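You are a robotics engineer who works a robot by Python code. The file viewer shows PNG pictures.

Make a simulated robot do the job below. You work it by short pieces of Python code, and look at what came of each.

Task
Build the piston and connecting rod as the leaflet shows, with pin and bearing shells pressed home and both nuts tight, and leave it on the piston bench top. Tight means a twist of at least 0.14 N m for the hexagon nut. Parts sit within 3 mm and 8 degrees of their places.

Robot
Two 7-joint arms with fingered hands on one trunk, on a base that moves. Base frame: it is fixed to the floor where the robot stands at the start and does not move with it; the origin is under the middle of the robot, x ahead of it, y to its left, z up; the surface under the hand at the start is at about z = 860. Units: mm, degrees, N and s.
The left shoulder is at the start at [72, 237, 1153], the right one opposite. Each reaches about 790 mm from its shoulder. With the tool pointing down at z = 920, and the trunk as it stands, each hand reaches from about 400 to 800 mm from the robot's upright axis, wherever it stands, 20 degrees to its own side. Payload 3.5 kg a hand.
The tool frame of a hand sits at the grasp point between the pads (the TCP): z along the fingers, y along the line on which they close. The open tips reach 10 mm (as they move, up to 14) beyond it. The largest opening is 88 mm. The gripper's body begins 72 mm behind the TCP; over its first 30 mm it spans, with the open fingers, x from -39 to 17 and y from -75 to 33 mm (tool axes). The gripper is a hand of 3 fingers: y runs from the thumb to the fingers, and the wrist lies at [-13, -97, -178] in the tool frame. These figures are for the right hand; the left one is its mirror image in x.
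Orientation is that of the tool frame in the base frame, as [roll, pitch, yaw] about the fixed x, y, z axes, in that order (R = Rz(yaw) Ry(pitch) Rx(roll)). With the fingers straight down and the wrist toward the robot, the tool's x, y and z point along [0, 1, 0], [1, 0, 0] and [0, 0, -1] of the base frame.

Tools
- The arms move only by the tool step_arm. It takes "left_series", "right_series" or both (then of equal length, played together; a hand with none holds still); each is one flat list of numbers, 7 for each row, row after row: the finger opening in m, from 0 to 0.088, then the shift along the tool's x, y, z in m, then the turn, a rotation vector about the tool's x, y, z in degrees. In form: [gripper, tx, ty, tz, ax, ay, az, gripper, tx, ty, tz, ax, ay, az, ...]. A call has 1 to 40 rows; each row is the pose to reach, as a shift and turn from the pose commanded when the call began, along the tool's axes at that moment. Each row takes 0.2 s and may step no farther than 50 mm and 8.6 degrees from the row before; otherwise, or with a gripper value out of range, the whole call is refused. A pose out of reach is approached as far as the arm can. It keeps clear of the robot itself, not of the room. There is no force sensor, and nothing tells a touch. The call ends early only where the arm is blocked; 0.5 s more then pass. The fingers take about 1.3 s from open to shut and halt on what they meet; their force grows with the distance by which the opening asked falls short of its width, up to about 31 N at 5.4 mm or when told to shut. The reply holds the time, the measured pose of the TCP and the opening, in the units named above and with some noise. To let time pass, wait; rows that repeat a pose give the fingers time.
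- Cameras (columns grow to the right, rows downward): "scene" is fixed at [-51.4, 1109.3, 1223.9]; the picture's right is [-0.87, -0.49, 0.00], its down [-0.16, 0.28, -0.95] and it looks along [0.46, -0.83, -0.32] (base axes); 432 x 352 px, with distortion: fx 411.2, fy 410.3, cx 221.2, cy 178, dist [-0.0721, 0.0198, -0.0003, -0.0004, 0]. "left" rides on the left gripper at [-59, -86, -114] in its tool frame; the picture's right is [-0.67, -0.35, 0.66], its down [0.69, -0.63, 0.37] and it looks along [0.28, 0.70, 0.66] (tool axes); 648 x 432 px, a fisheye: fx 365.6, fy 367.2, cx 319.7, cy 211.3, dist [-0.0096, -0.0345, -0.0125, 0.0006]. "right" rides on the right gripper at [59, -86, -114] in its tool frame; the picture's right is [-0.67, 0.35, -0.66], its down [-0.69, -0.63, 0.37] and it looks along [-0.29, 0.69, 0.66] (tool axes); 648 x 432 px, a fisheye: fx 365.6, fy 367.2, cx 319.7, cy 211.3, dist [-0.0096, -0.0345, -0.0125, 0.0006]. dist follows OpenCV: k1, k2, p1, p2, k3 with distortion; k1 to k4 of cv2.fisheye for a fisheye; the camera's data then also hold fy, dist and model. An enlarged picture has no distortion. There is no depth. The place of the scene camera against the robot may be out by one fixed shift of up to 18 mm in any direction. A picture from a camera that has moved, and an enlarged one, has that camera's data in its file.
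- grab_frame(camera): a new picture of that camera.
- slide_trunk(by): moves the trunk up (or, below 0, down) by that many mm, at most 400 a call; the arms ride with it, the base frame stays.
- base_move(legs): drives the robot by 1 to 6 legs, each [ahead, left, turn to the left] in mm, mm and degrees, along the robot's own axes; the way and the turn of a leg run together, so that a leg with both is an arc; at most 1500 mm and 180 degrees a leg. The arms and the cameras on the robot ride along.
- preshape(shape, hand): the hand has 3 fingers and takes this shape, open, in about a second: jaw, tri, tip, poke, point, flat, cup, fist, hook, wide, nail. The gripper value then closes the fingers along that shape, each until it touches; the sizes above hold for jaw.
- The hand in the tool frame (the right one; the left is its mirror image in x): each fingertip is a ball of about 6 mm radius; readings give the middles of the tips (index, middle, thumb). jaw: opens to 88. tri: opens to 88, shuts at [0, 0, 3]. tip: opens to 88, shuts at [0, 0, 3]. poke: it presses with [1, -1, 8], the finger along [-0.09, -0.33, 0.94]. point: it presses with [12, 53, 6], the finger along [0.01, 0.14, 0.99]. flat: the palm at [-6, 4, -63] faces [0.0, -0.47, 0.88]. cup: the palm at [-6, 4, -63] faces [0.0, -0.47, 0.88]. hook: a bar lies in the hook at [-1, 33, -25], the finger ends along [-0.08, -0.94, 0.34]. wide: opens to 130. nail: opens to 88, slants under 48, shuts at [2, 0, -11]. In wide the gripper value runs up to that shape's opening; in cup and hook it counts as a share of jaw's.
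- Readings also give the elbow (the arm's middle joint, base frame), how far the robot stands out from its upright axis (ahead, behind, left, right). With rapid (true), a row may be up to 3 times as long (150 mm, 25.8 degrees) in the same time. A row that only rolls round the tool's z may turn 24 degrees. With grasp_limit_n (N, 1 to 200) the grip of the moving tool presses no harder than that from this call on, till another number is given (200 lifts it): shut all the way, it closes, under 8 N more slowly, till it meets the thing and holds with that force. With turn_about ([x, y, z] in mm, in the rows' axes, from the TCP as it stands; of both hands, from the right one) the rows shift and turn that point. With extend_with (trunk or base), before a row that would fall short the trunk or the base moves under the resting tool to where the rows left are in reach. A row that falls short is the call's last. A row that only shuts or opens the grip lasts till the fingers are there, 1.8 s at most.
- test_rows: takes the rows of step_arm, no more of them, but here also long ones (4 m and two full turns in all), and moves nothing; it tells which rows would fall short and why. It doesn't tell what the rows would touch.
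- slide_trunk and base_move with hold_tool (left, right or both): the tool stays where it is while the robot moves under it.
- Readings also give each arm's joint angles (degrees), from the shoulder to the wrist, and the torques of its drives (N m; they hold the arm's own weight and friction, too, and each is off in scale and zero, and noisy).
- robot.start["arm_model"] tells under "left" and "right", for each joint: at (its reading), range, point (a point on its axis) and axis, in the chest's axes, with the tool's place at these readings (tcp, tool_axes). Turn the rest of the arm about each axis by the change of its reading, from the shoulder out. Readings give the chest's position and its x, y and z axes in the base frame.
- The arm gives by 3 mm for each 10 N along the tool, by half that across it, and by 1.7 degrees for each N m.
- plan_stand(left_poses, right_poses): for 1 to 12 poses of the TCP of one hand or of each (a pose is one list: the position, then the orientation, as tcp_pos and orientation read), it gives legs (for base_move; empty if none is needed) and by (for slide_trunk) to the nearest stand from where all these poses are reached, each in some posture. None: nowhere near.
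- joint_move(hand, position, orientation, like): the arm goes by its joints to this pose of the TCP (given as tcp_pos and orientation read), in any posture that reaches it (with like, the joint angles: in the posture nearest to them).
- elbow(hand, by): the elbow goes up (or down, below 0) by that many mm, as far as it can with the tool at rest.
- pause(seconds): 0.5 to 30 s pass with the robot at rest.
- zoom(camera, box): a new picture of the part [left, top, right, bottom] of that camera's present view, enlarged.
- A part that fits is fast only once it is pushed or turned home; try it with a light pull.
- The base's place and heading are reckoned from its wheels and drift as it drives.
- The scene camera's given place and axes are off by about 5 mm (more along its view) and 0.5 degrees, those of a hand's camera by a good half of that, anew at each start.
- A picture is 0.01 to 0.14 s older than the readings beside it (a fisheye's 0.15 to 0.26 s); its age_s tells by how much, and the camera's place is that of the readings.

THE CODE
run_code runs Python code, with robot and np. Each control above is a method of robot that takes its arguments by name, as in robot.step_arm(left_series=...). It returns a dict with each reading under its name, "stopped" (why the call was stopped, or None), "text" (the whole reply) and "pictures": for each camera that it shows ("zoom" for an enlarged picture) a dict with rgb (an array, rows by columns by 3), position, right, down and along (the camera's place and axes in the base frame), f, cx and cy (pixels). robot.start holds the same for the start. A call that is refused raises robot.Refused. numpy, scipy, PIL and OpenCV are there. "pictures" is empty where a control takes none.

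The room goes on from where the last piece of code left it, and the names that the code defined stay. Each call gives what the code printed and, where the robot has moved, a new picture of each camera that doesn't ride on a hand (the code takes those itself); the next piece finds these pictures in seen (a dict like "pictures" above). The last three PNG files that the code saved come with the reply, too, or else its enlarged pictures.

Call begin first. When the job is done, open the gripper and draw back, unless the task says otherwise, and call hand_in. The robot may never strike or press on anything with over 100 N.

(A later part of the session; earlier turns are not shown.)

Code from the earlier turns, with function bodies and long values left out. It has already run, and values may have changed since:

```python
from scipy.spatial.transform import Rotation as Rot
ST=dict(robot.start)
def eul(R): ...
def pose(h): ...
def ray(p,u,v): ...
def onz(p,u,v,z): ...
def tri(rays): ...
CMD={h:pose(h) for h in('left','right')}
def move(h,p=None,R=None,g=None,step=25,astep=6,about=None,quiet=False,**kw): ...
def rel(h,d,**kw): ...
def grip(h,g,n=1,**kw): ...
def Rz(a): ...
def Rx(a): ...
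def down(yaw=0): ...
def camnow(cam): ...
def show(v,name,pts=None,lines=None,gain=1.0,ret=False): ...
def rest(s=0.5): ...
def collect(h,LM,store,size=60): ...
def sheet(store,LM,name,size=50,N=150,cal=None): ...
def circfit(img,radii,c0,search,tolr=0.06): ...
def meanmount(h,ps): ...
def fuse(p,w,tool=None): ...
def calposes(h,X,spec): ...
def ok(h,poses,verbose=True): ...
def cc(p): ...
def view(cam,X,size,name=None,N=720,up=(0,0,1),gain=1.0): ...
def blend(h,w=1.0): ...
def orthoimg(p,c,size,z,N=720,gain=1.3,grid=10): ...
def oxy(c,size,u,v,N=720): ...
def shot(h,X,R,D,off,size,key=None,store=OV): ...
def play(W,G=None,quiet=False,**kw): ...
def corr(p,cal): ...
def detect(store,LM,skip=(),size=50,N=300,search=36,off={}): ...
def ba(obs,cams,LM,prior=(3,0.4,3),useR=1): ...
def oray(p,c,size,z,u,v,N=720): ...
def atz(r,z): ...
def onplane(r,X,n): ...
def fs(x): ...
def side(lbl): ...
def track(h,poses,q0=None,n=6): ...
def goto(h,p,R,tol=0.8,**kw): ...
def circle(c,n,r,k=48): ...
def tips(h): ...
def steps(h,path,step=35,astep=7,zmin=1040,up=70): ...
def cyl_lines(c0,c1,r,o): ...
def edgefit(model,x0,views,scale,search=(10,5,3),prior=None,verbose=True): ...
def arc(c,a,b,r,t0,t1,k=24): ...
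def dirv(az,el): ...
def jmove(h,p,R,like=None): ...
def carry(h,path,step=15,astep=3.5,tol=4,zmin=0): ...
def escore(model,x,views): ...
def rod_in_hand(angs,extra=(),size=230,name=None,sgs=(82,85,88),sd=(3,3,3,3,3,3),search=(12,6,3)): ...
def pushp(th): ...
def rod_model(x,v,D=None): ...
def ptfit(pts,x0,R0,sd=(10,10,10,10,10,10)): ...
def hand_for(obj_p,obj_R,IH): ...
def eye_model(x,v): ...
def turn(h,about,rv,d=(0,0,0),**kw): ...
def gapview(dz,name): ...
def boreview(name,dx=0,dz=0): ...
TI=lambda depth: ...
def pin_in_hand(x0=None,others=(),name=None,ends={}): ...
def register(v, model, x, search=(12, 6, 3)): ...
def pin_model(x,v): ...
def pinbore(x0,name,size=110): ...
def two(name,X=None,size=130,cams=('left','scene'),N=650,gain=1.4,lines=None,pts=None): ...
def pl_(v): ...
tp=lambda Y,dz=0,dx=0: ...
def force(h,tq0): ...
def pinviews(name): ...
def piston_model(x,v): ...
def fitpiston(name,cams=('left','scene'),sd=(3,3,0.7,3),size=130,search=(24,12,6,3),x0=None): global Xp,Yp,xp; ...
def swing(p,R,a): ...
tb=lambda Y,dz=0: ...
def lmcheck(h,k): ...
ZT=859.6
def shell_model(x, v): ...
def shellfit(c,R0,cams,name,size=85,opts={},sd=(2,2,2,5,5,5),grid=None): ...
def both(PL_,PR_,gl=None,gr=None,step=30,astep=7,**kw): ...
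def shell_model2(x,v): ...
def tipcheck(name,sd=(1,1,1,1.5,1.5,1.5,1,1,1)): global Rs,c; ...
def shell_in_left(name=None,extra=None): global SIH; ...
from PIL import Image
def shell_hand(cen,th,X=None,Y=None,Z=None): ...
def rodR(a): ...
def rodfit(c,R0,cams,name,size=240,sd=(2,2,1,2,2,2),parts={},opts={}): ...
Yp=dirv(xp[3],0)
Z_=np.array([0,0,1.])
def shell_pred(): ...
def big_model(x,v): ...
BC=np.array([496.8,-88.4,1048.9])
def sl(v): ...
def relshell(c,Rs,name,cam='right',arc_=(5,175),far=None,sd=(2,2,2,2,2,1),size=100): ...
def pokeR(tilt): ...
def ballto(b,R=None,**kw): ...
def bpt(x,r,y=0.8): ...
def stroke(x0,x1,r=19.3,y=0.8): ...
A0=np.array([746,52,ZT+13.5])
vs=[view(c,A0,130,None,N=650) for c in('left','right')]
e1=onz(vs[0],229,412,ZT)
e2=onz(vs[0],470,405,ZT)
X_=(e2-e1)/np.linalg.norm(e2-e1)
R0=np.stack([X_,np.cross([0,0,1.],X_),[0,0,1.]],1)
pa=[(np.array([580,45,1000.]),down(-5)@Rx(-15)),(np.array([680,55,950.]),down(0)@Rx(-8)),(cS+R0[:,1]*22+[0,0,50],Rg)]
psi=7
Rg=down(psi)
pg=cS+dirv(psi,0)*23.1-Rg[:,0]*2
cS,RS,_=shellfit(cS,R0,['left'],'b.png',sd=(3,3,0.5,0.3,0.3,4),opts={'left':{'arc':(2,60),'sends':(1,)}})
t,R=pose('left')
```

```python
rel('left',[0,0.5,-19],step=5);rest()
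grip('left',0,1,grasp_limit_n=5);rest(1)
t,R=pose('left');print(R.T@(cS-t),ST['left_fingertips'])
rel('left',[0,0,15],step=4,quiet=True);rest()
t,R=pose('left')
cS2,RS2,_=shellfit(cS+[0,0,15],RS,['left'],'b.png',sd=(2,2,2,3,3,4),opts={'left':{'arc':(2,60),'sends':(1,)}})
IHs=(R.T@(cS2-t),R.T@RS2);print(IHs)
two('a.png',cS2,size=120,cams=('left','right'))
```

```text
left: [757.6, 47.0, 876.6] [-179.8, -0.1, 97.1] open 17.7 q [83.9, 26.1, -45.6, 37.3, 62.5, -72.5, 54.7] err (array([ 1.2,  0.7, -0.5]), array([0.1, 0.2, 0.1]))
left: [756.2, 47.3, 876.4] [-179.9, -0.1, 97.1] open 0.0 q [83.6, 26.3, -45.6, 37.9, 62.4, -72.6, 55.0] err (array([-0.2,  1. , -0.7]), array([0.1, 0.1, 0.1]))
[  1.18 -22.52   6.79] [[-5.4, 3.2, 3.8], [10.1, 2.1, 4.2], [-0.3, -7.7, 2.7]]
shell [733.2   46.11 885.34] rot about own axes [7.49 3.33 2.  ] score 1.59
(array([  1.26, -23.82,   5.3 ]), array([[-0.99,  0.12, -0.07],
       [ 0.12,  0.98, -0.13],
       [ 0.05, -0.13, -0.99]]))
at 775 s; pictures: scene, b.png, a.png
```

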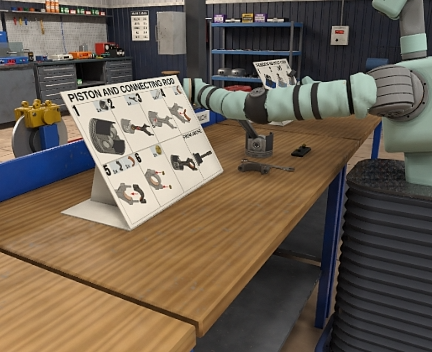

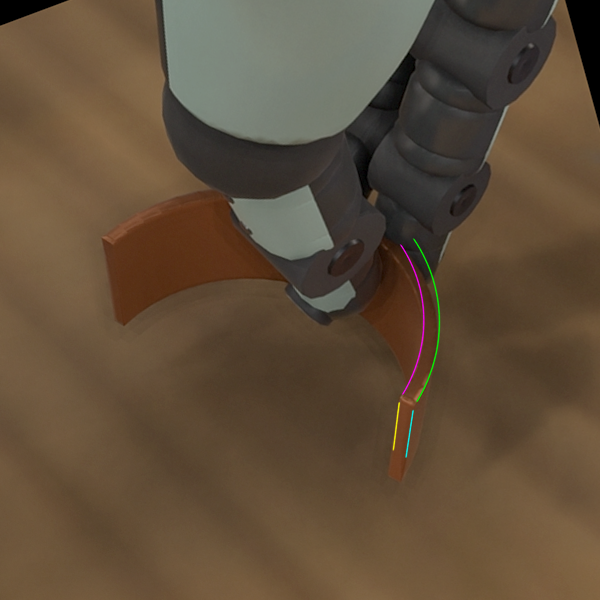

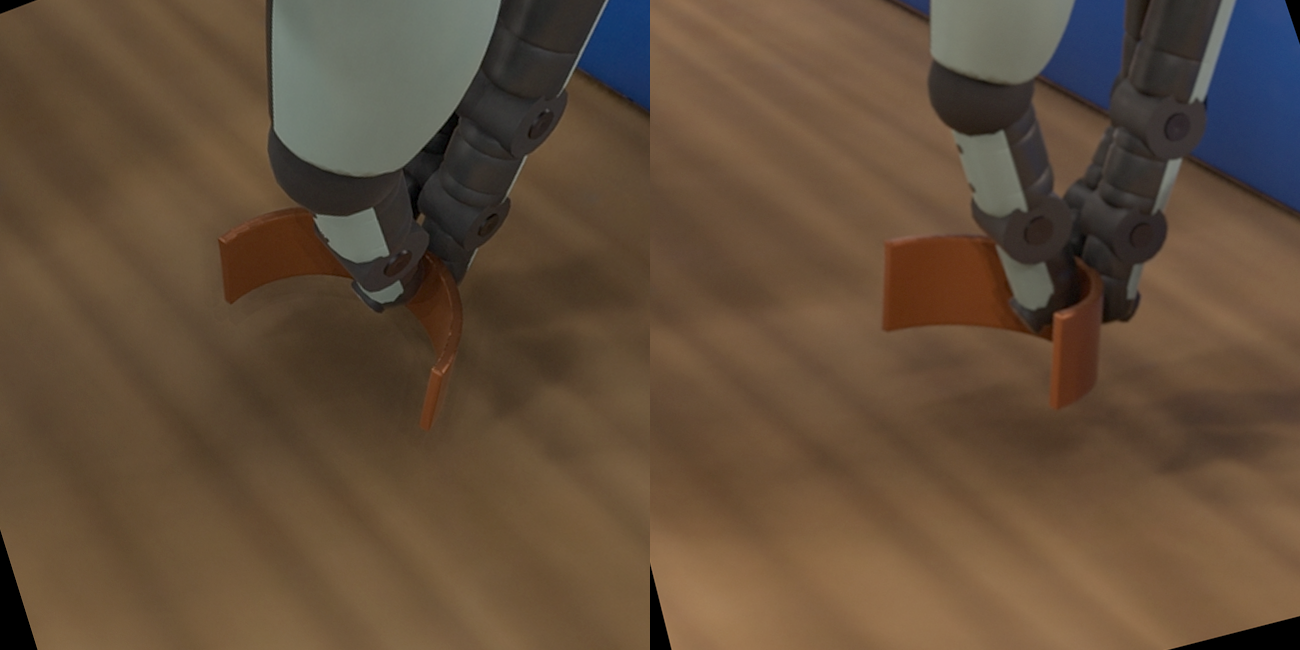

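```python
pa=[(np.array([740,50,930.]),down(4)),(np.array([680,55,950.]),down(0)@Rx(-8)),(np.array([570,45,980.]),down(-5)@Rx(-10)),(np.array([470,40,970.]),down(-30)),(np.array([425,70,950.]),down(-80))]
track('left',pa)
carry('left',pa,step=22,astep=6,zmin=1010);rest()
two('a.png',np.array([426,90,870.]),size=130,cams=('left','scene'),N=700)
```

```text
left [740.  50. 930.] [ 83.  32. -43.  50.  68. -83.  57.] 0.001 elbow [ 380.  165. 1065.] wrist [ 643.   56. 1108.]
   left [680.  55. 950.] [ 73.  46. -43.  84.  67. -87.  72.] 0.0 elbow [ 345.  247. 1045.] wrist [ 559.   68. 1113.]
   left [570.  45. 980.] [ 72.  62. -47. 116.  75. -94.  89.] 0.0 elbow [ 305.  312. 1079.] wrist [ 445.   69. 1138.]
   left [470.  40. 970.] [ 70.  75. -47. 128.  94. -80.  65.] 0.0 elbow [ 261.  353. 1112.] wrist [ 392.   99. 1148.]
   left [425.  70. 950.] [ 55.  79. -35. 120. 129. -77.  -9.] 0.001 elbow [ 225.  374. 1088.] wrist [ 421.  168. 1128.]
left: [739.9, 51.9, 929.1] [-179.9, -0.4, 94.2] open 0.0 q [83.8, 33.5, -44.7, 52.0, 69.1, -83.3, 59.2] (array([-0.1,  1.9, -0.9]), array([0.4, 0.1, 0.2])) [375.0, 171.9, 1069.6]
left: [680.6, 57.1, 949.2] [172.4, -0.4, 90.3] open 0.0 q [73.2, 46.4, -42.6, 85.1, 67.0, -88.8, 72.3] (array([ 0.6,  2.1, -0.8]), array([0.4, 0.4, 0.3])) [340.7, 249.9, 1043.1]
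left: [569.2, 45.6, 979.4] [170.5, 0.0, 85.3] open 0.0 q [67.3, 58.5, -39.5, 115.9, 75.9, -100.5, 88.1] (array([-0.8,  0.6, -0.6]), array([0. , 0.5, 0.3])) [304.5, 305.7, 1053.3]
left: [469.6, 40.5, 970.6] [-179.9, -0.4, 60.0] open 0.0 q [61.6, 68.7, -34.1, 128.4, 95.8, -92.6, 66.3] (array([-0.4,  0.5,  0.6]), array([ 0.4, -0.1,  0. ])) [264.5, 347.3, 1068.1]
left: [424.6, 70.7, 949.2] [-179.7, 0.3, 10.1] open 0.0 q [47.3, 69.5, -21.3, 119.8, 128.1, -91.0, 0.1] (array([-0.4,  0.7, -0.8]), array([0.2, 0.3, 0.1])) [230.8, 365.3, 1040.3]
at 784 s; pictures: scene, a.png
```

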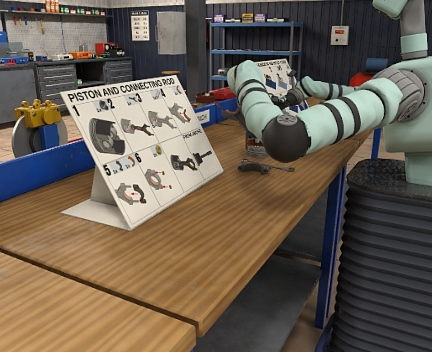

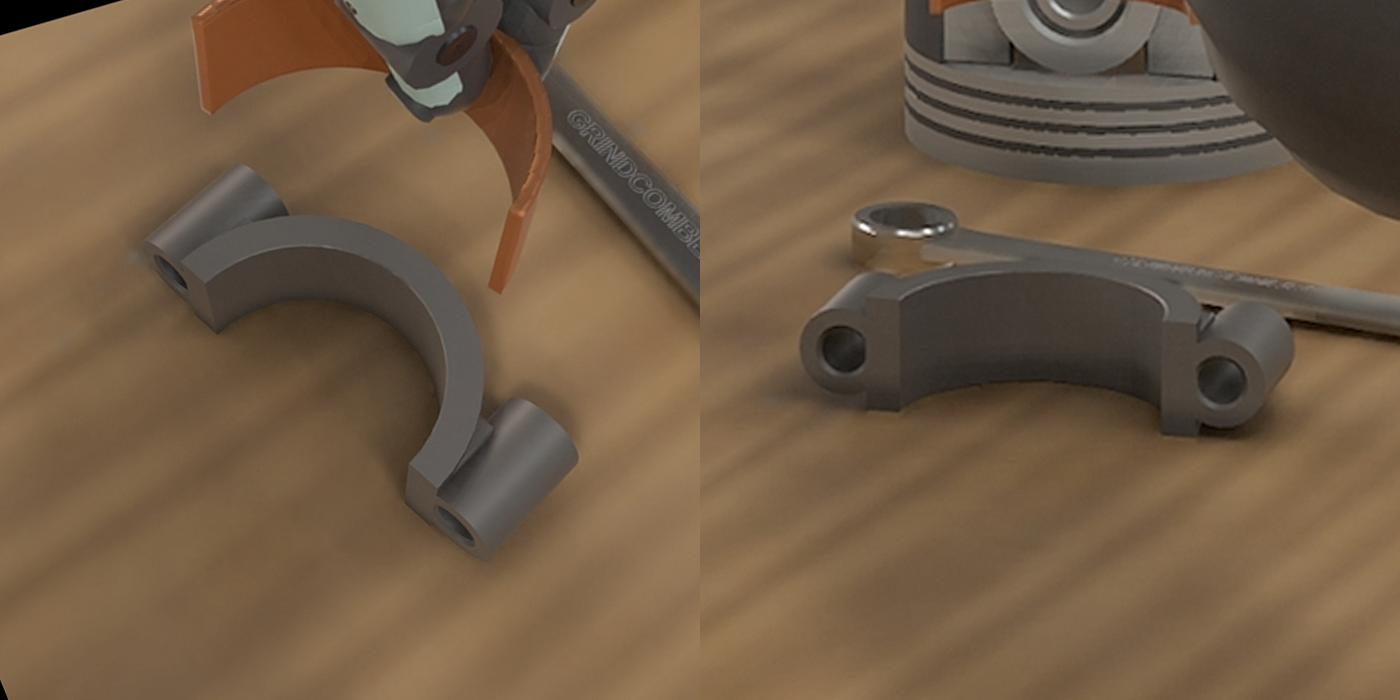

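```python
CP={'ri':24.9,'ro':31.8,'w':20.7,'so':36.2,'br':8.2,'bl':24.0,'hr':4.3}
def cap_model(x,v,D=None):
    D=D or CP
    R=Rot.from_rotvec(x[3:6],degrees=True).as_matrix()@v['R0'];c=x[:3];X,Y,Z=R.T;o=v['position'];s=v.setdefault('sgn',1 if (o-c)@Z>0 else -1);L=[];P=v.get('parts','iobh');f=c+Z*s*D['w']/2
    for a0,a1 in v.get('arcs',[(2,178)]):
        if 'i' in P: L.append(arc(f,X,Y,D['ri'],a0,a1,max(6,int((a1-a0)/5))))
        if 'o' in P: L.append(arc(f,X,Y,D['ro'],a0,a1,max(6,int((a1-a0)/5))))
    for e in v.get('ends',(1,-1)):
        b=c+X*e*D['so'];top=(o-b)@Y>D['bl'];bot=(o-b)@Y<0
        if 'h' in P and (top or bot):
            q=b+Y*D['bl']*top;L.append(arc(q,X,Z,D['hr'],0,360,20));L.append(arc(q,X*e,Z,D['br'],*((0,360) if top else(-120,120)),24))
        if 'b' in P:
            cl=cyl_lines(b+Y*3,b+Y*(D['bl']-1),D['br'],o);L.append(max(cl,key=lambda l:(np.mean(l,0)-b)@X*e))
        if 'e' in P: L.append(f+np.outer(np.linspace(25.5,31,6)*e,X))
        if 't' in P and not top:
            d=o-b;an=np.degrees(np.arctan2(d@Z,d@X));L.append(arc(b+Y*D['bl'],X,Z,D['br'],an-50,an+50,12))
    return L
vs=[view(c,np.array([426,90,870.]),130,None,N=700) for c in('left','scene')]
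e1=onz(vs[0],208,282,ZT+20.7);e2=onz(vs[0],410,466,ZT+20.7);print(e1,e2,np.linalg.norm(e1-e2))
X_=(e2-e1)/np.linalg.norm(e2-e1);Rc=np.stack([X_,np.cross(Z_,X_),Z_],1);cC=(e1+e2)/2-Z_*10.35
for v in vs: v['R0']=Rc;v['parts']='iobhet' if v['cam']=='left' else 'ih'
ks=list(CP)
def m2(x,v):
    y=x[:6].copy()
    if v['cam']=='scene': y[:3]+=x[6:9]
    return cap_model(y,v,dict(zip(ks,x[9:])))
y=edgefit(m2,np.r_[cC,0,0,0,0,0,0,[CP[k] for k in ks]],vs,[2,2,.3,.2,.2,3,2,2,2,.1,.5,.5,.2,.5,1,.5],search=(12,6,3))
Image.fromarray(np.hstack([show(v,None,lines=[(l,0) for l in m2(y,v)],gain=1.5,ret=True) for v in vs])).save('a.png')
```

```text
[448.29 105.3  880.3 ] [398.74  97.66 880.3 ] 50.14203136976459
fit [423.85 101.68 869.87  -0.06  -0.03   0.88   0.74   0.01   0.45  24.79  31.43  21.27  35.97   8.42  23.88   4.37] inl 0.92
at 784 s; pictures: a.png
```

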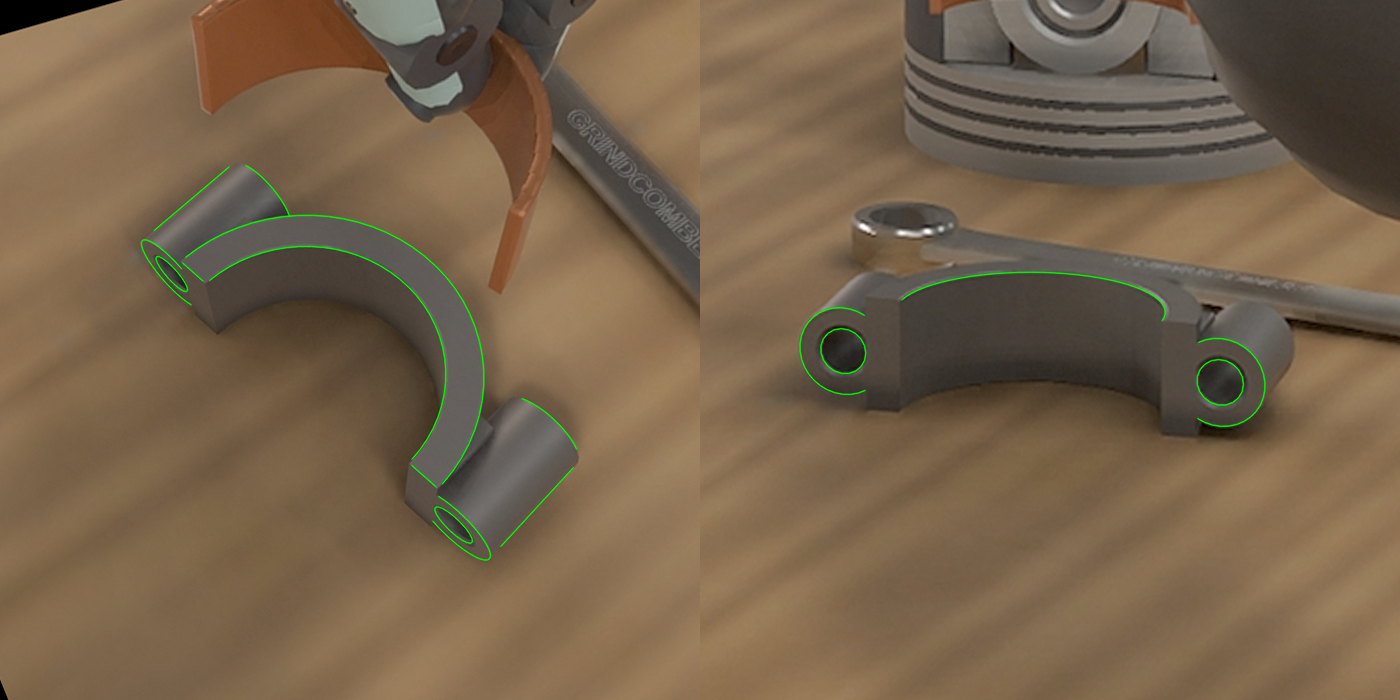

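```python
CP.update(dict(zip(ks,y[9:])));cC=y[:3].copy();Rc=Rot.from_rotvec(y[3:6],degrees=True).as_matrix()@Rc
def shell_ih(name):
    global IHs
    t,R=pose('left');c=t+R@IHs[0];Rs=R@IHs[1]
    v=view('left',c+Rs[:,1]*10,85,None,N=600);v['R0']=Rs;v['arcs']=[('ro',1,3,55),('ri',1,3,55),('ro',1,135,177),('ri',1,135,177),('ri',-1,120,177)];v['elines']=[(1,'ro'),(1,'ri'),(-1,'ro')]
    x=edgefit(shell_model2,np.r_[c,0,0,0],[v],(1.5,1.5,1.5,5,5,5),search=(20,10,5,3))
    Rs=Rot.from_rotvec(x[3:],degrees=True).as_matrix()@Rs;IHs=(R.T@(x[:3]-t),R.T@Rs);print(IHs)
    show(v,name,lines=[(l,0) for l in shell_model2(x,v)],gain=1.4)
IHs=(np.array([1.3,-23.8,5.3]),np.diag([-1,1,-1.])@Rz(5))
shell_ih('b.png')
```

```text
fit [420.79  93.9  944.65   5.17   2.68   2.87] inl 0.85
(array([  0.41, -23.47,   4.37]), array([[-0.99,  0.14,  0.03],
       [ 0.14,  0.99,  0.1 ],
       [-0.02,  0.1 , -0.99]]))
at 784 s; pictures: b.png
```

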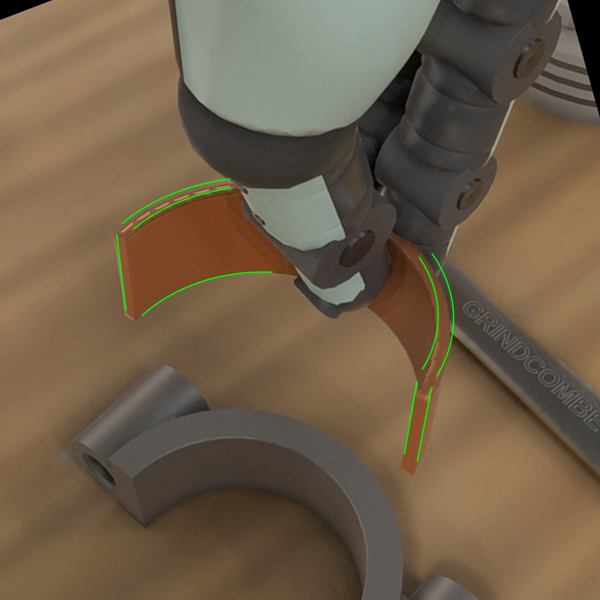

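```python
tS=cC-Rc[:,1]*23;tS[2]=ZT+8.9
ph,Rh=hand_for(tS,Rc,IHs);print(ph,eul(Rh),ok('left',[(ph+Z_*40,Rh),(ph,Rh)]));track('left',[(ph+Z_*40,Rh),(ph,Rh)])
carry('left',[(ph+Z_*40,Rh)],step=15,zmin=1000);move('left',ph+Z_*8,Rh,step=8);rest()
print(ST['left_elbow'])
two('a.png',tS+Rc[:,1]*20,size=130,cams=('left','scene'),N=700)
```

```text
[420.09 101.42 875.1 ] [174.45  -1.92   1.81] True
   left [420. 101. 915.] [ 35.  68. -14. 115. 133. -90. -22.] 0.001 elbow [ 194.  372. 1010.] wrist [ 424.  215. 1083.]
   left [420. 101. 875.] [ 31.  65. -15. 114. 128. -89. -26.] 0.0 elbow [186. 366. 986.] wrist [ 424.  215. 1043.]
left: [419.7, 102.8, 915.5] [174.6, -1.6, 1.9] open 0.0 q [34.4, 68.1, -13.6, 115.8, 133.0, -91.0, -20.4] (array([-0.4,  1.4,  0.4]), array([0.1, 0.3, 0.1])) [193.4, 372.0, 1011.0]
left: [419.2, 102.9, 882.4] [174.7, -1.6, 1.9] open 0.0 q [31.4, 65.2, -14.8, 114.8, 128.6, -89.6, -23.6] err (array([-0.9,  1.5, -0.7]), array([0.2, 0.3, 0.1]))
[185.8, 370.4, 991.0]
at 787 s; pictures: scene, a.png
```

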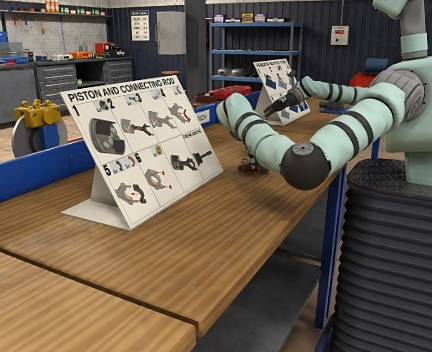

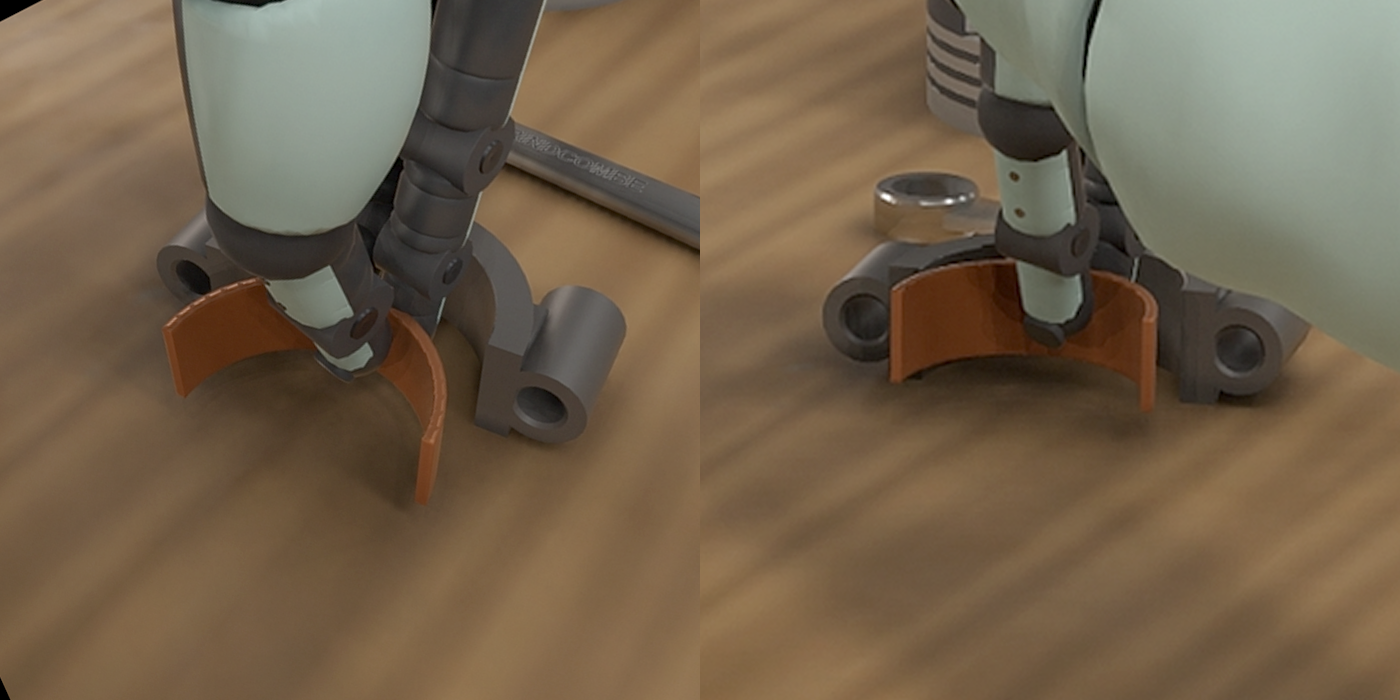

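```python
rel('left',[0.5,-1,-7.3],step=2.5,quiet=True);rest()
grip('left',9,3,quiet=True);rel('left',[0,0,20],step=5,quiet=True)
Rg=down(-80.3)
move('left',np.r_[cC[:2]+Rc[:2,1]*30,ZT+65],Rg,g=66,step=15);rest()
def capshell(name,cams=('left',),size=130,sparts={'arc':(3,177)},cparts='iobht',arcs=[(2,178)]):
    global cC,Rc,cS,RS
    v=view('left',(cC+cS)/2+Rc[:,1]*10,size,None,N=800);v['R0']=Rc;v['parts']=cparts;v['arcs']=arcs
    x=edgefit(cap_model,np.r_[cC,0,0,0],[v],(2,2,.5,.3,.3,3),search=(16,8,4,3));L=cap_model(x,v)
    cC=x[:3];Rc=Rot.from_rotvec(x[3:],degrees=True).as_matrix()@Rc
    v.pop('sgn');v['R0']=RS;v.update(sparts)
    y=edgefit(shell_model,np.r_[cS,0,0,0],[v],(2,2,.5,.3,.3,4),search=(16,8,4,3));L2=shell_model(y,v)
    cS=y[:3];RS=Rot.from_rotvec(y[3:],degrees=True).as_matrix()@RS
    print('shell in cap',Rc.T@(cS-cC),Rot.from_matrix(Rc.T@RS).as_rotvec(degrees=True))
    show(v,name,lines=[(l,0) for l in L]+[(l,2) for l in L2],gain=1.4)
cS=tS.copy();RS=Rc.copy()
capshell('a.png',sparts={'arc':(3,177),'sends':(1,-1)})
```

```text
left: [428.0, 74.1, 925.0] [-179.8, 0.4, 10.0] open 66.4 q [44.4, 68.2, -22.3, 118.8, 124.9, -88.9, -3.5] err (array([-0.9,  2. ,  0.4]), array([0.1, 0.4, 0.3]))
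fit [426.31  98.7  865.31   5.41   2.85  -0.56] inl 0.9
fit [418.96 125.28 868.41  -0.    -0.09   0.56] inl 0.93
shell in cap [  3.12 -27.57   0.24] [5.84 1.97 1.12]
at 792 s; pictures: scene, a.png
```

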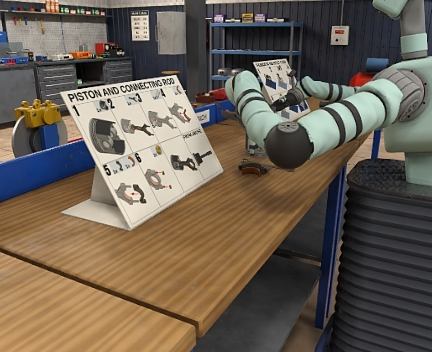

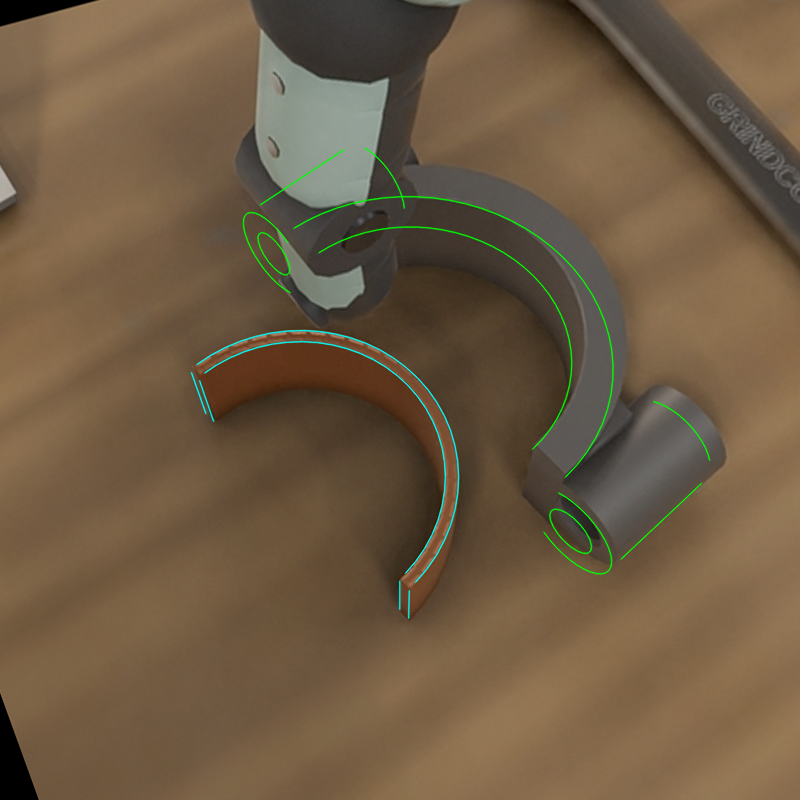

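```python
def flatR(az): y=dirv(az,0);return np.stack([np.cross(y,Z_),y,Z_],1)
def flatfit(model,c,az,v,rng=4,**o):
    v=dict(v);v.pop('sgn',0);v['R0']=flatR(az);v.update(o)
    m=lambda y,v:model(np.r_[y[0],y[1],c[2],0,0,y[2]],v)
    st=sorted([np.r_[c[0]+a,c[1]+b,d] for a in np.arange(-rng,rng+.1,1) for b in np.arange(-rng,rng+.1,1) for d in(-3,0,3)],key=lambda y:-escore(m,y,[v]))[0]
    y=edgefit(m,st,[v],(3,3,5),search=(6,4,3),verbose=False);return np.r_[y[:2],c[2]],az+y[2],m(y,v)
v=view('left',np.array([422,100,870.]),130,None,N=800)
cC,aC,L=flatfit(cap_model,np.array([423.9,101.7,869.9]),-80.3,v,parts='iobht',arcs=[(2,120)],ends=(1,))
cS,aS,L2=flatfit(shell_model,np.array([419,125.3,868.5]),-80,v,arc=(3,177),sends=(1,-1))
print(cC,aC,cS,aS,flatR(aC).T@(cS-cC))
show(v,'a.png',lines=[(l,0) for l in L]+[(l,2) for l in L2],gain=1.4)
```

```text
[426.71  96.24 869.9 ] -83.2094674661642 [418.92 125.32 868.5 ] -80.19367426990152 [  4.3 -29.8  -1.4]
at 792 s; pictures: a.png
```

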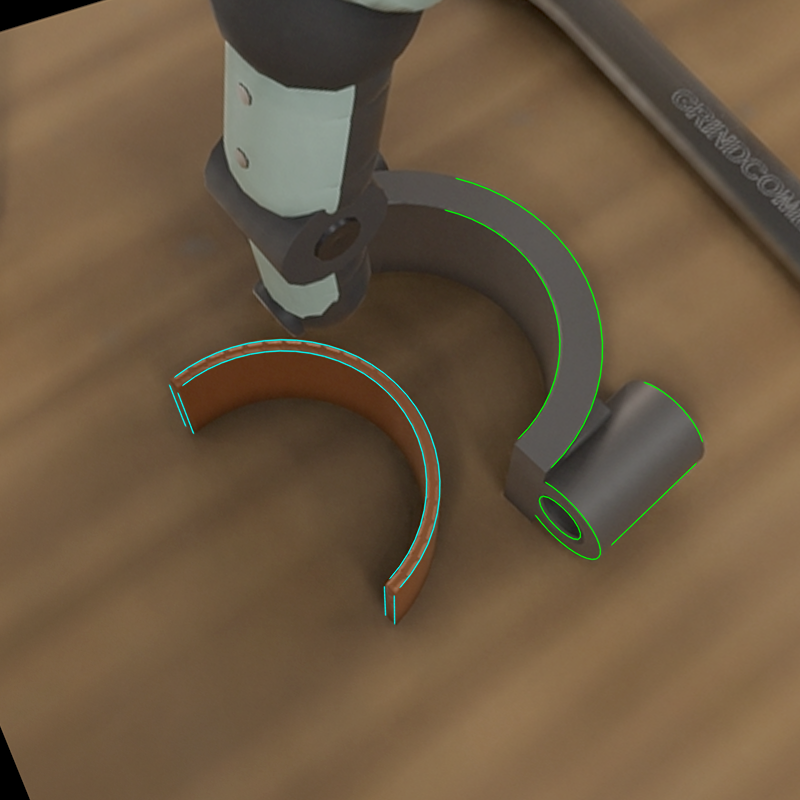

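```python
P0=cS+dirv(aS,0)*16.6;P1=cC+dirv(aC,0)*6.6;d=P1-P0;psi=np.degrees(np.arctan2(d[1],d[0]));print(psi)
Rg=down(psi);pg=P1+dirv(psi,0)*21;pg[2]=ZT+13.5
move('left',pg+Z_*35,Rg,g=78,step=15,quiet=True);grip('left',78,2,quiet=True);move('left',pg,Rg,step=8);rest()
print(tips('left'),P0)
two('a.png',cC,size=150,cams=('left','scene'),N=600)
```

```text
-73.41330258374988
left: [432.2, 70.0, 873.3] [179.9, 0.2, 16.5] open 79.2 q [37.4, 64.0, -22.8, 119.4, 112.1, -83.4, -1.9] err (array([-1.3,  0.4,  0.2]), array([-0.2,  0.2, -0.1]))
[[440.39  25.73 869.17]
 [453.98  29.13 869.73]
 [419.4  114.22 870.44]] [421.75 108.96 868.5 ]
at 796 s; pictures: scene, a.png
```

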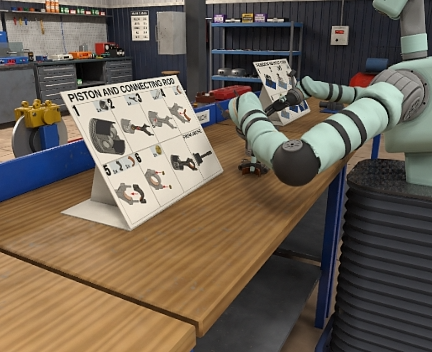

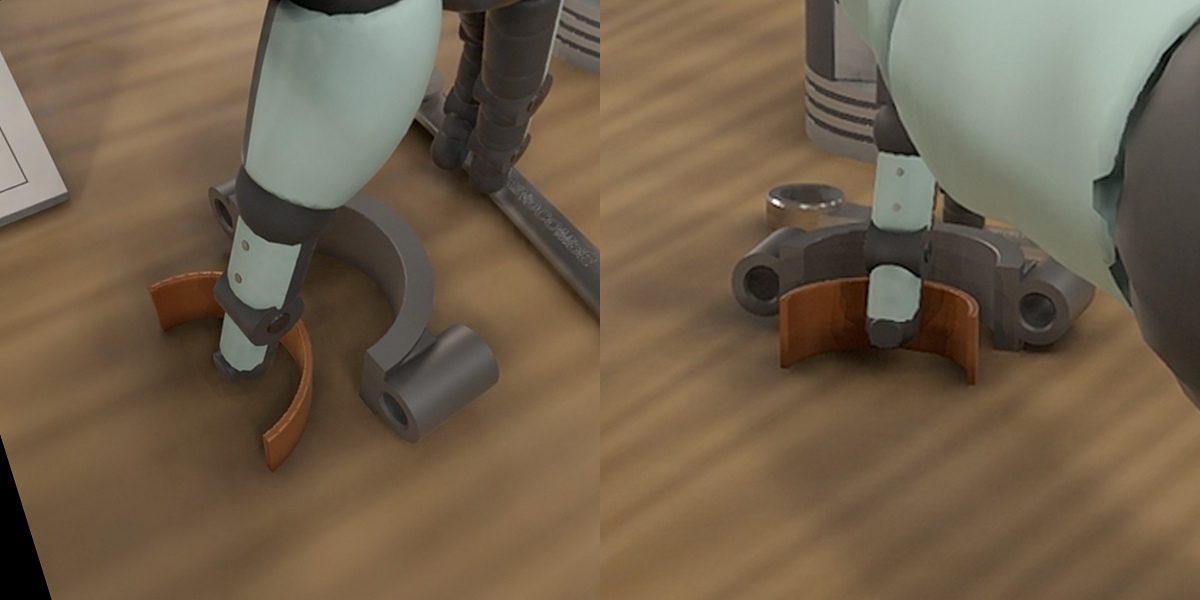

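```python
rel('left',[0.8,0,-0.5],quiet=True)
gs=list(np.arange(74,31,-4));play({'left':[CMD['left']]*len(gs)},{'left':[g/1000 for g in gs]});rest()
print(tips('left'))
v=view('left',np.array([424,95,870.]),120,None,N=800)
cC,aC,L=flatfit(cap_model,cC,aC,v,rng=2,parts='iobht',arcs=[(2,70)],ends=(1,))
cS2,aS2,L2=flatfit(shell_model,tips('left')[2]*[1,1,0]+[0,0,868.5]-dirv(aS,0)*16.6,aS,v,arc=(3,177),sends=(1,-1))
print(cC,aC,cS2,aS2,flatR(aC).T@(cS2-cC))
show(v,'a.png',lines=[(l,0) for l in L]+[(l,2) for l in L2],gain=1.4)
two('b.png',cC,size=110,cams=('scene',),N=600)
```

```text
left: [434.3, 71.4, 872.4] [-179.9, 0.2, 16.4] open 33.0 q [37.6, 63.8, -23.0, 119.1, 112.0, -83.6, -1.9] err (array([ 0. ,  1.8, -0.2]), array([ 0. ,  0.2, -0.2]))
[[435.67  47.94 869.68]
 [448.62  51.75 869.03]
 [427.2   94.44 870.74]]
[426.5   97.15 869.9 ] -83.00831949903495 [424.88 107.89 868.5 ] -82.55038967923159 [  0.3  -10.86  -1.4 ]
at 802 s; pictures: scene, a.png, b.png
```

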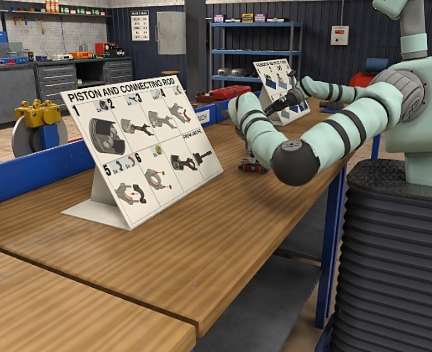

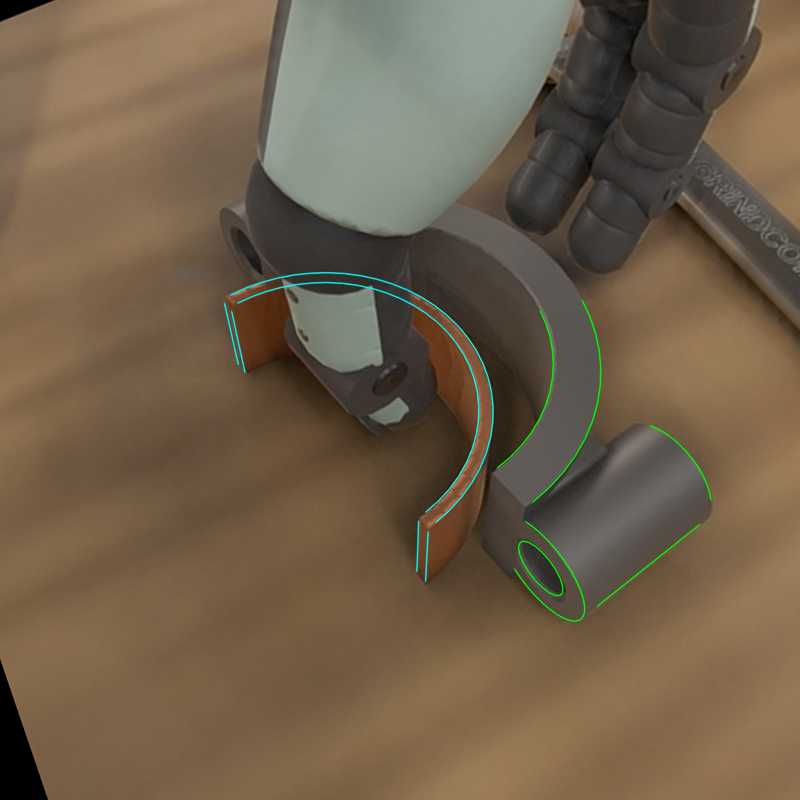

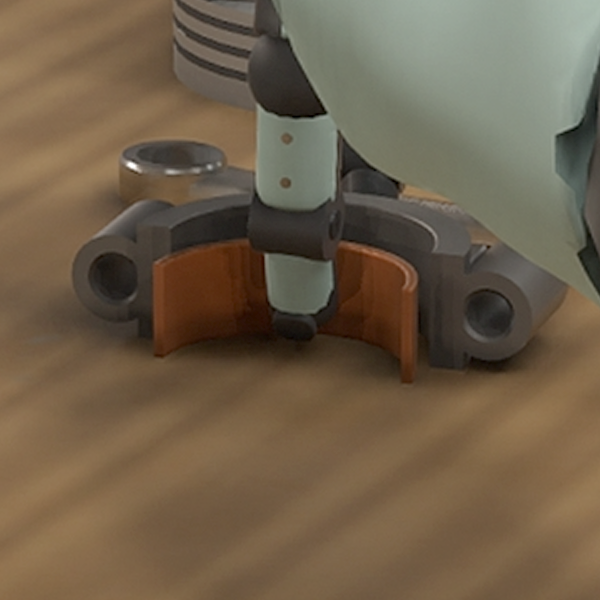

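```python
grip('left',42,2,quiet=True)
Rg=down(aC);pg=cC+dirv(aC,0)*26.5-Rg[:,0]*1.0+[0.3,-1,0];pg[2]=ZT+13.3
move('left',pg,Rg,astep=3);rest();print(flatR(aC).T@(tips('left')-cC).T)
gs=list(np.arange(38,13,-4));play({'left':[CMD['left']]*len(gs)},{'left':[g/1000 for g in gs]});rest()
two('a.png',cC+dirv(aC,0)*8,size=100,cams=('left','scene'),N=650)
grip('left',0,1,grasp_limit_n=6);rest(1);print(ST['left_fingertips'])
two('b.png',cC+dirv(aC,0)*8,size=100,cams=('left','scene'),N=650)
```

```text
left: [428.6, 70.6, 871.4] [-179.9, 0.2, 7.0] open 41.2 q [39.4, 63.3, -24.1, 116.5, 119.2, -87.7, -10.6] err (array([-0.4,  0.9, -1.5]), array([0.1, 0.2, 0. ]))
[[ 6.37 -7.83  1.36]
 [53.4  53.3  -1.3 ]
 [-2.01 -2.21  0.05]]
left: [428.6, 70.6, 871.4] [-179.9, 0.4, 7.0] open 15.7 q [39.4, 63.3, -24.1, 116.5, 119.2, -87.7, -10.5] err (array([-0.4,  0.9, -1.5]), array([0.1, 0.4, 0. ]))
left: [428.5, 70.7, 871.6] [-179.9, 0.4, 7.0] open 1.8 q [39.4, 63.3, -24.1, 116.5, 119.2, -87.7, -10.5] err (array([-0.5,  1. , -1.3]), array([0.1, 0.4, 0. ]))
[[-5.3, 7.4, 3.4], [10.4, 8.0, 3.4], [-0.4, -8.0, 2.4]]
at 810 s; pictures: scene, a.png, b.png
```

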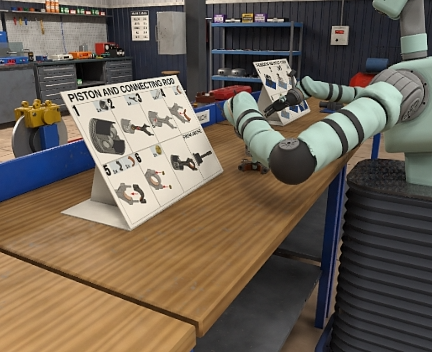

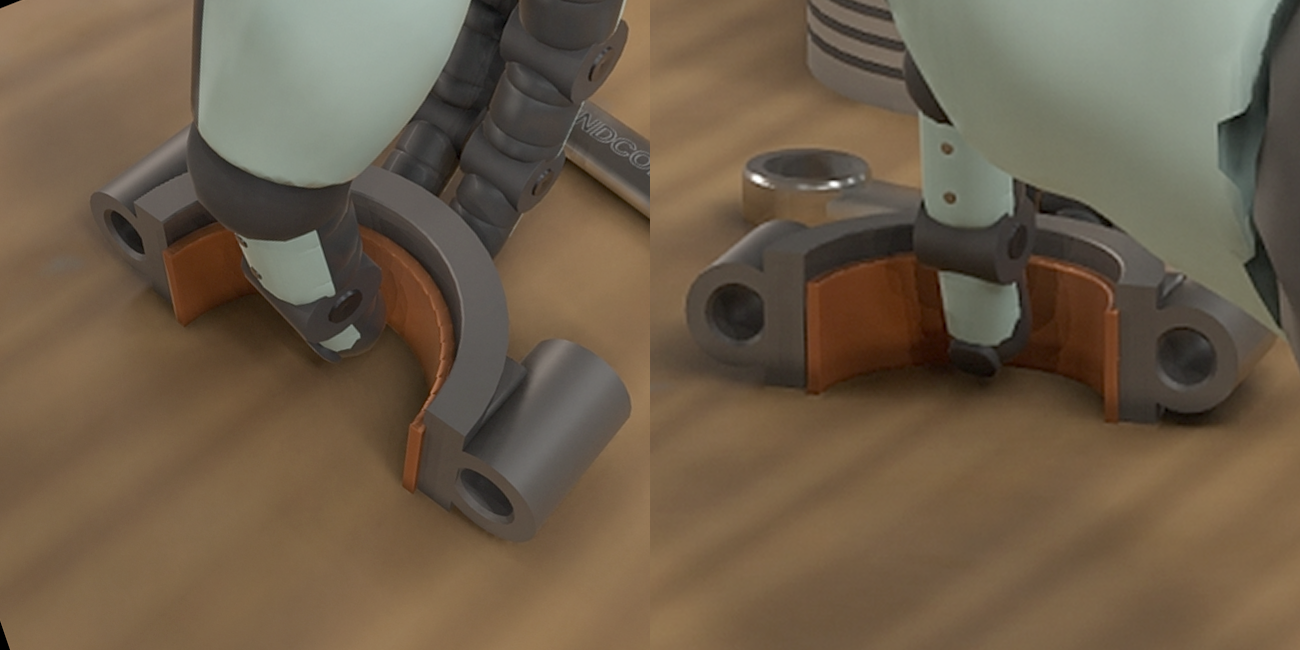

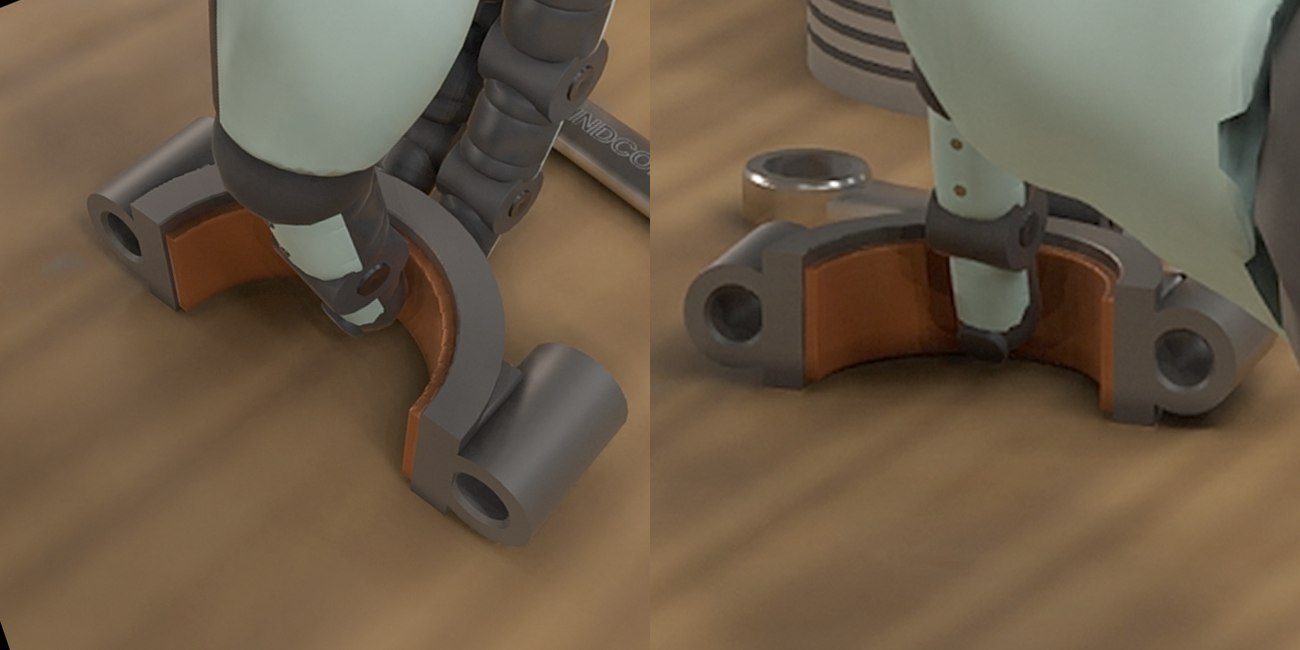

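```python
grip('left',0,2,grasp_limit_n=30);rest(1);print(ST['left_fingertips'])
two('a.png',cC+dirv(aC,0)*8,size=100,cams=('left','scene'),N=650)
grip('left',24,3,quiet=True);rest(2)
two('b.png',cC+dirv(aC,0)*8,size=100,cams=('left','scene'),N=650)
```

```text
left: [428.8, 70.7, 871.4] [-179.9, 0.4, 7.1] open 1.4 q [39.3, 63.3, -24.1, 116.5, 119.2, -87.7, -10.6] err (array([-0.2,  1. , -1.5]), array([0.1, 0.4, 0.1]))
[[-5.6, 5.5, 3.8], [10.7, 7.6, 2.4], [0.6, -5.5, 2.4]]
at 816 s; pictures: scene, a.png, b.png
```

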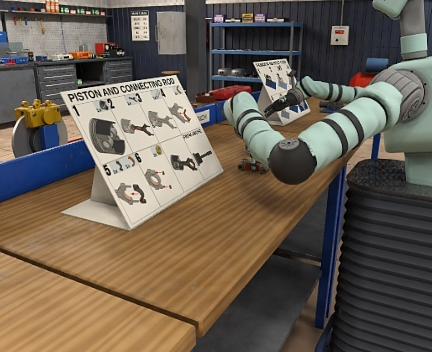

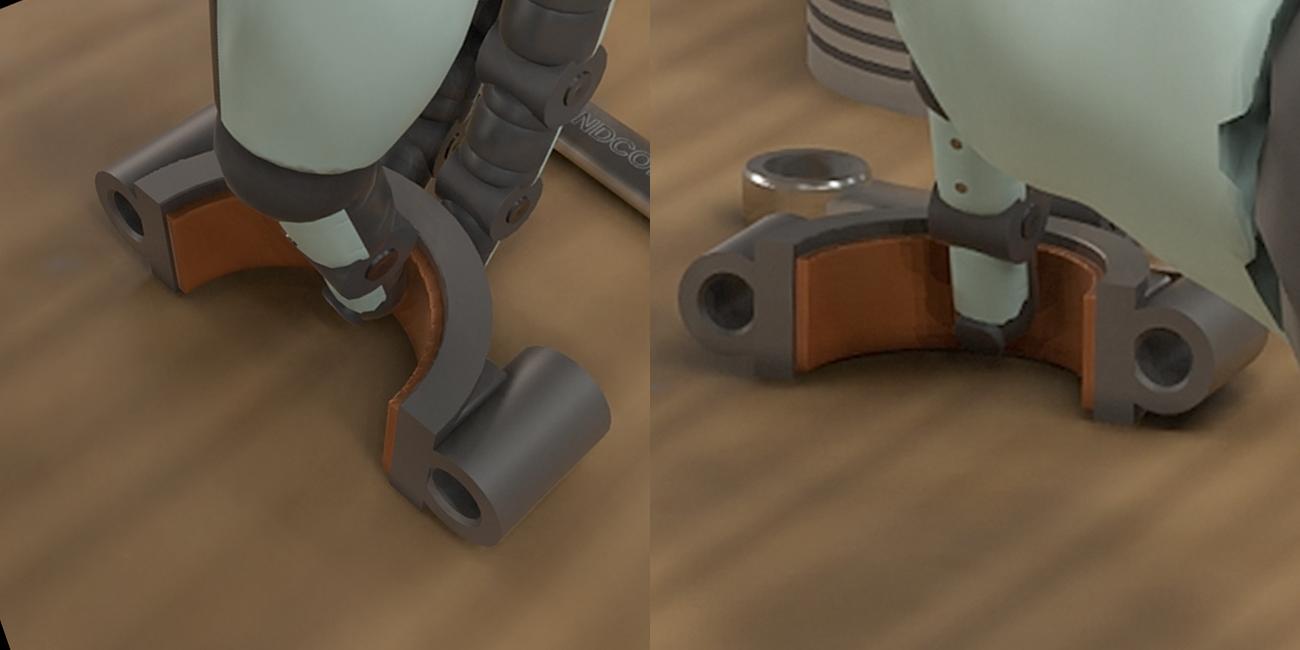

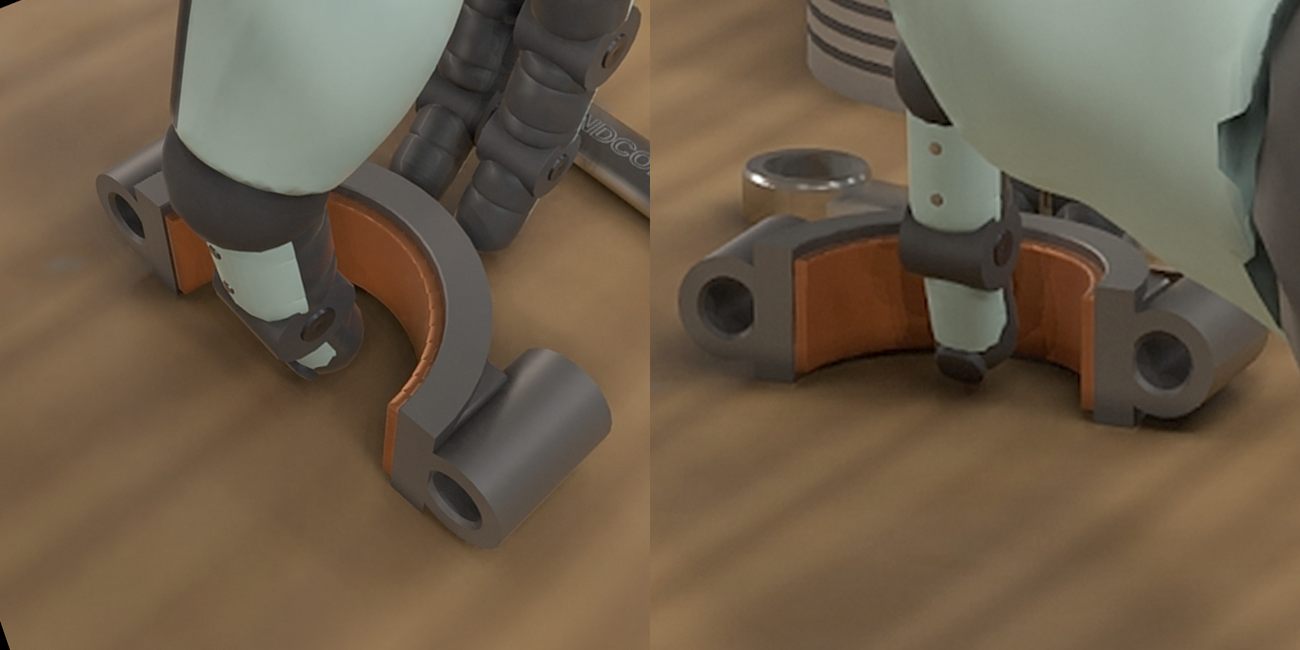

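```python
v=view('left',cC+dirv(aC,0)*8,120,None,N=800)
cC,aC,L=flatfit(cap_model,cC,aC-4,v,rng=4,parts='iobht',arcs=[(2,85)],ends=(1,-1));print(cC,aC)
show(v,'a.png',lines=[(l,0) for l in L],gain=1.4)
RC=pokeR(90);pC=BC+Z_*27+Yp*3
print(RC.round(2))
for dz in(0,100,200):
    ch=(np.array(ST['chest position']),np.array(ST['chest axes'])) if dz==0 else None
```

```text
[429.7   97.32 869.9 ] -87.58244545020003
[[ 0.99  0.    0.16]
 [ 0.16 -0.   -0.99]
 [-0.    1.   -0.  ]]
at 816 s; pictures: a.png
```

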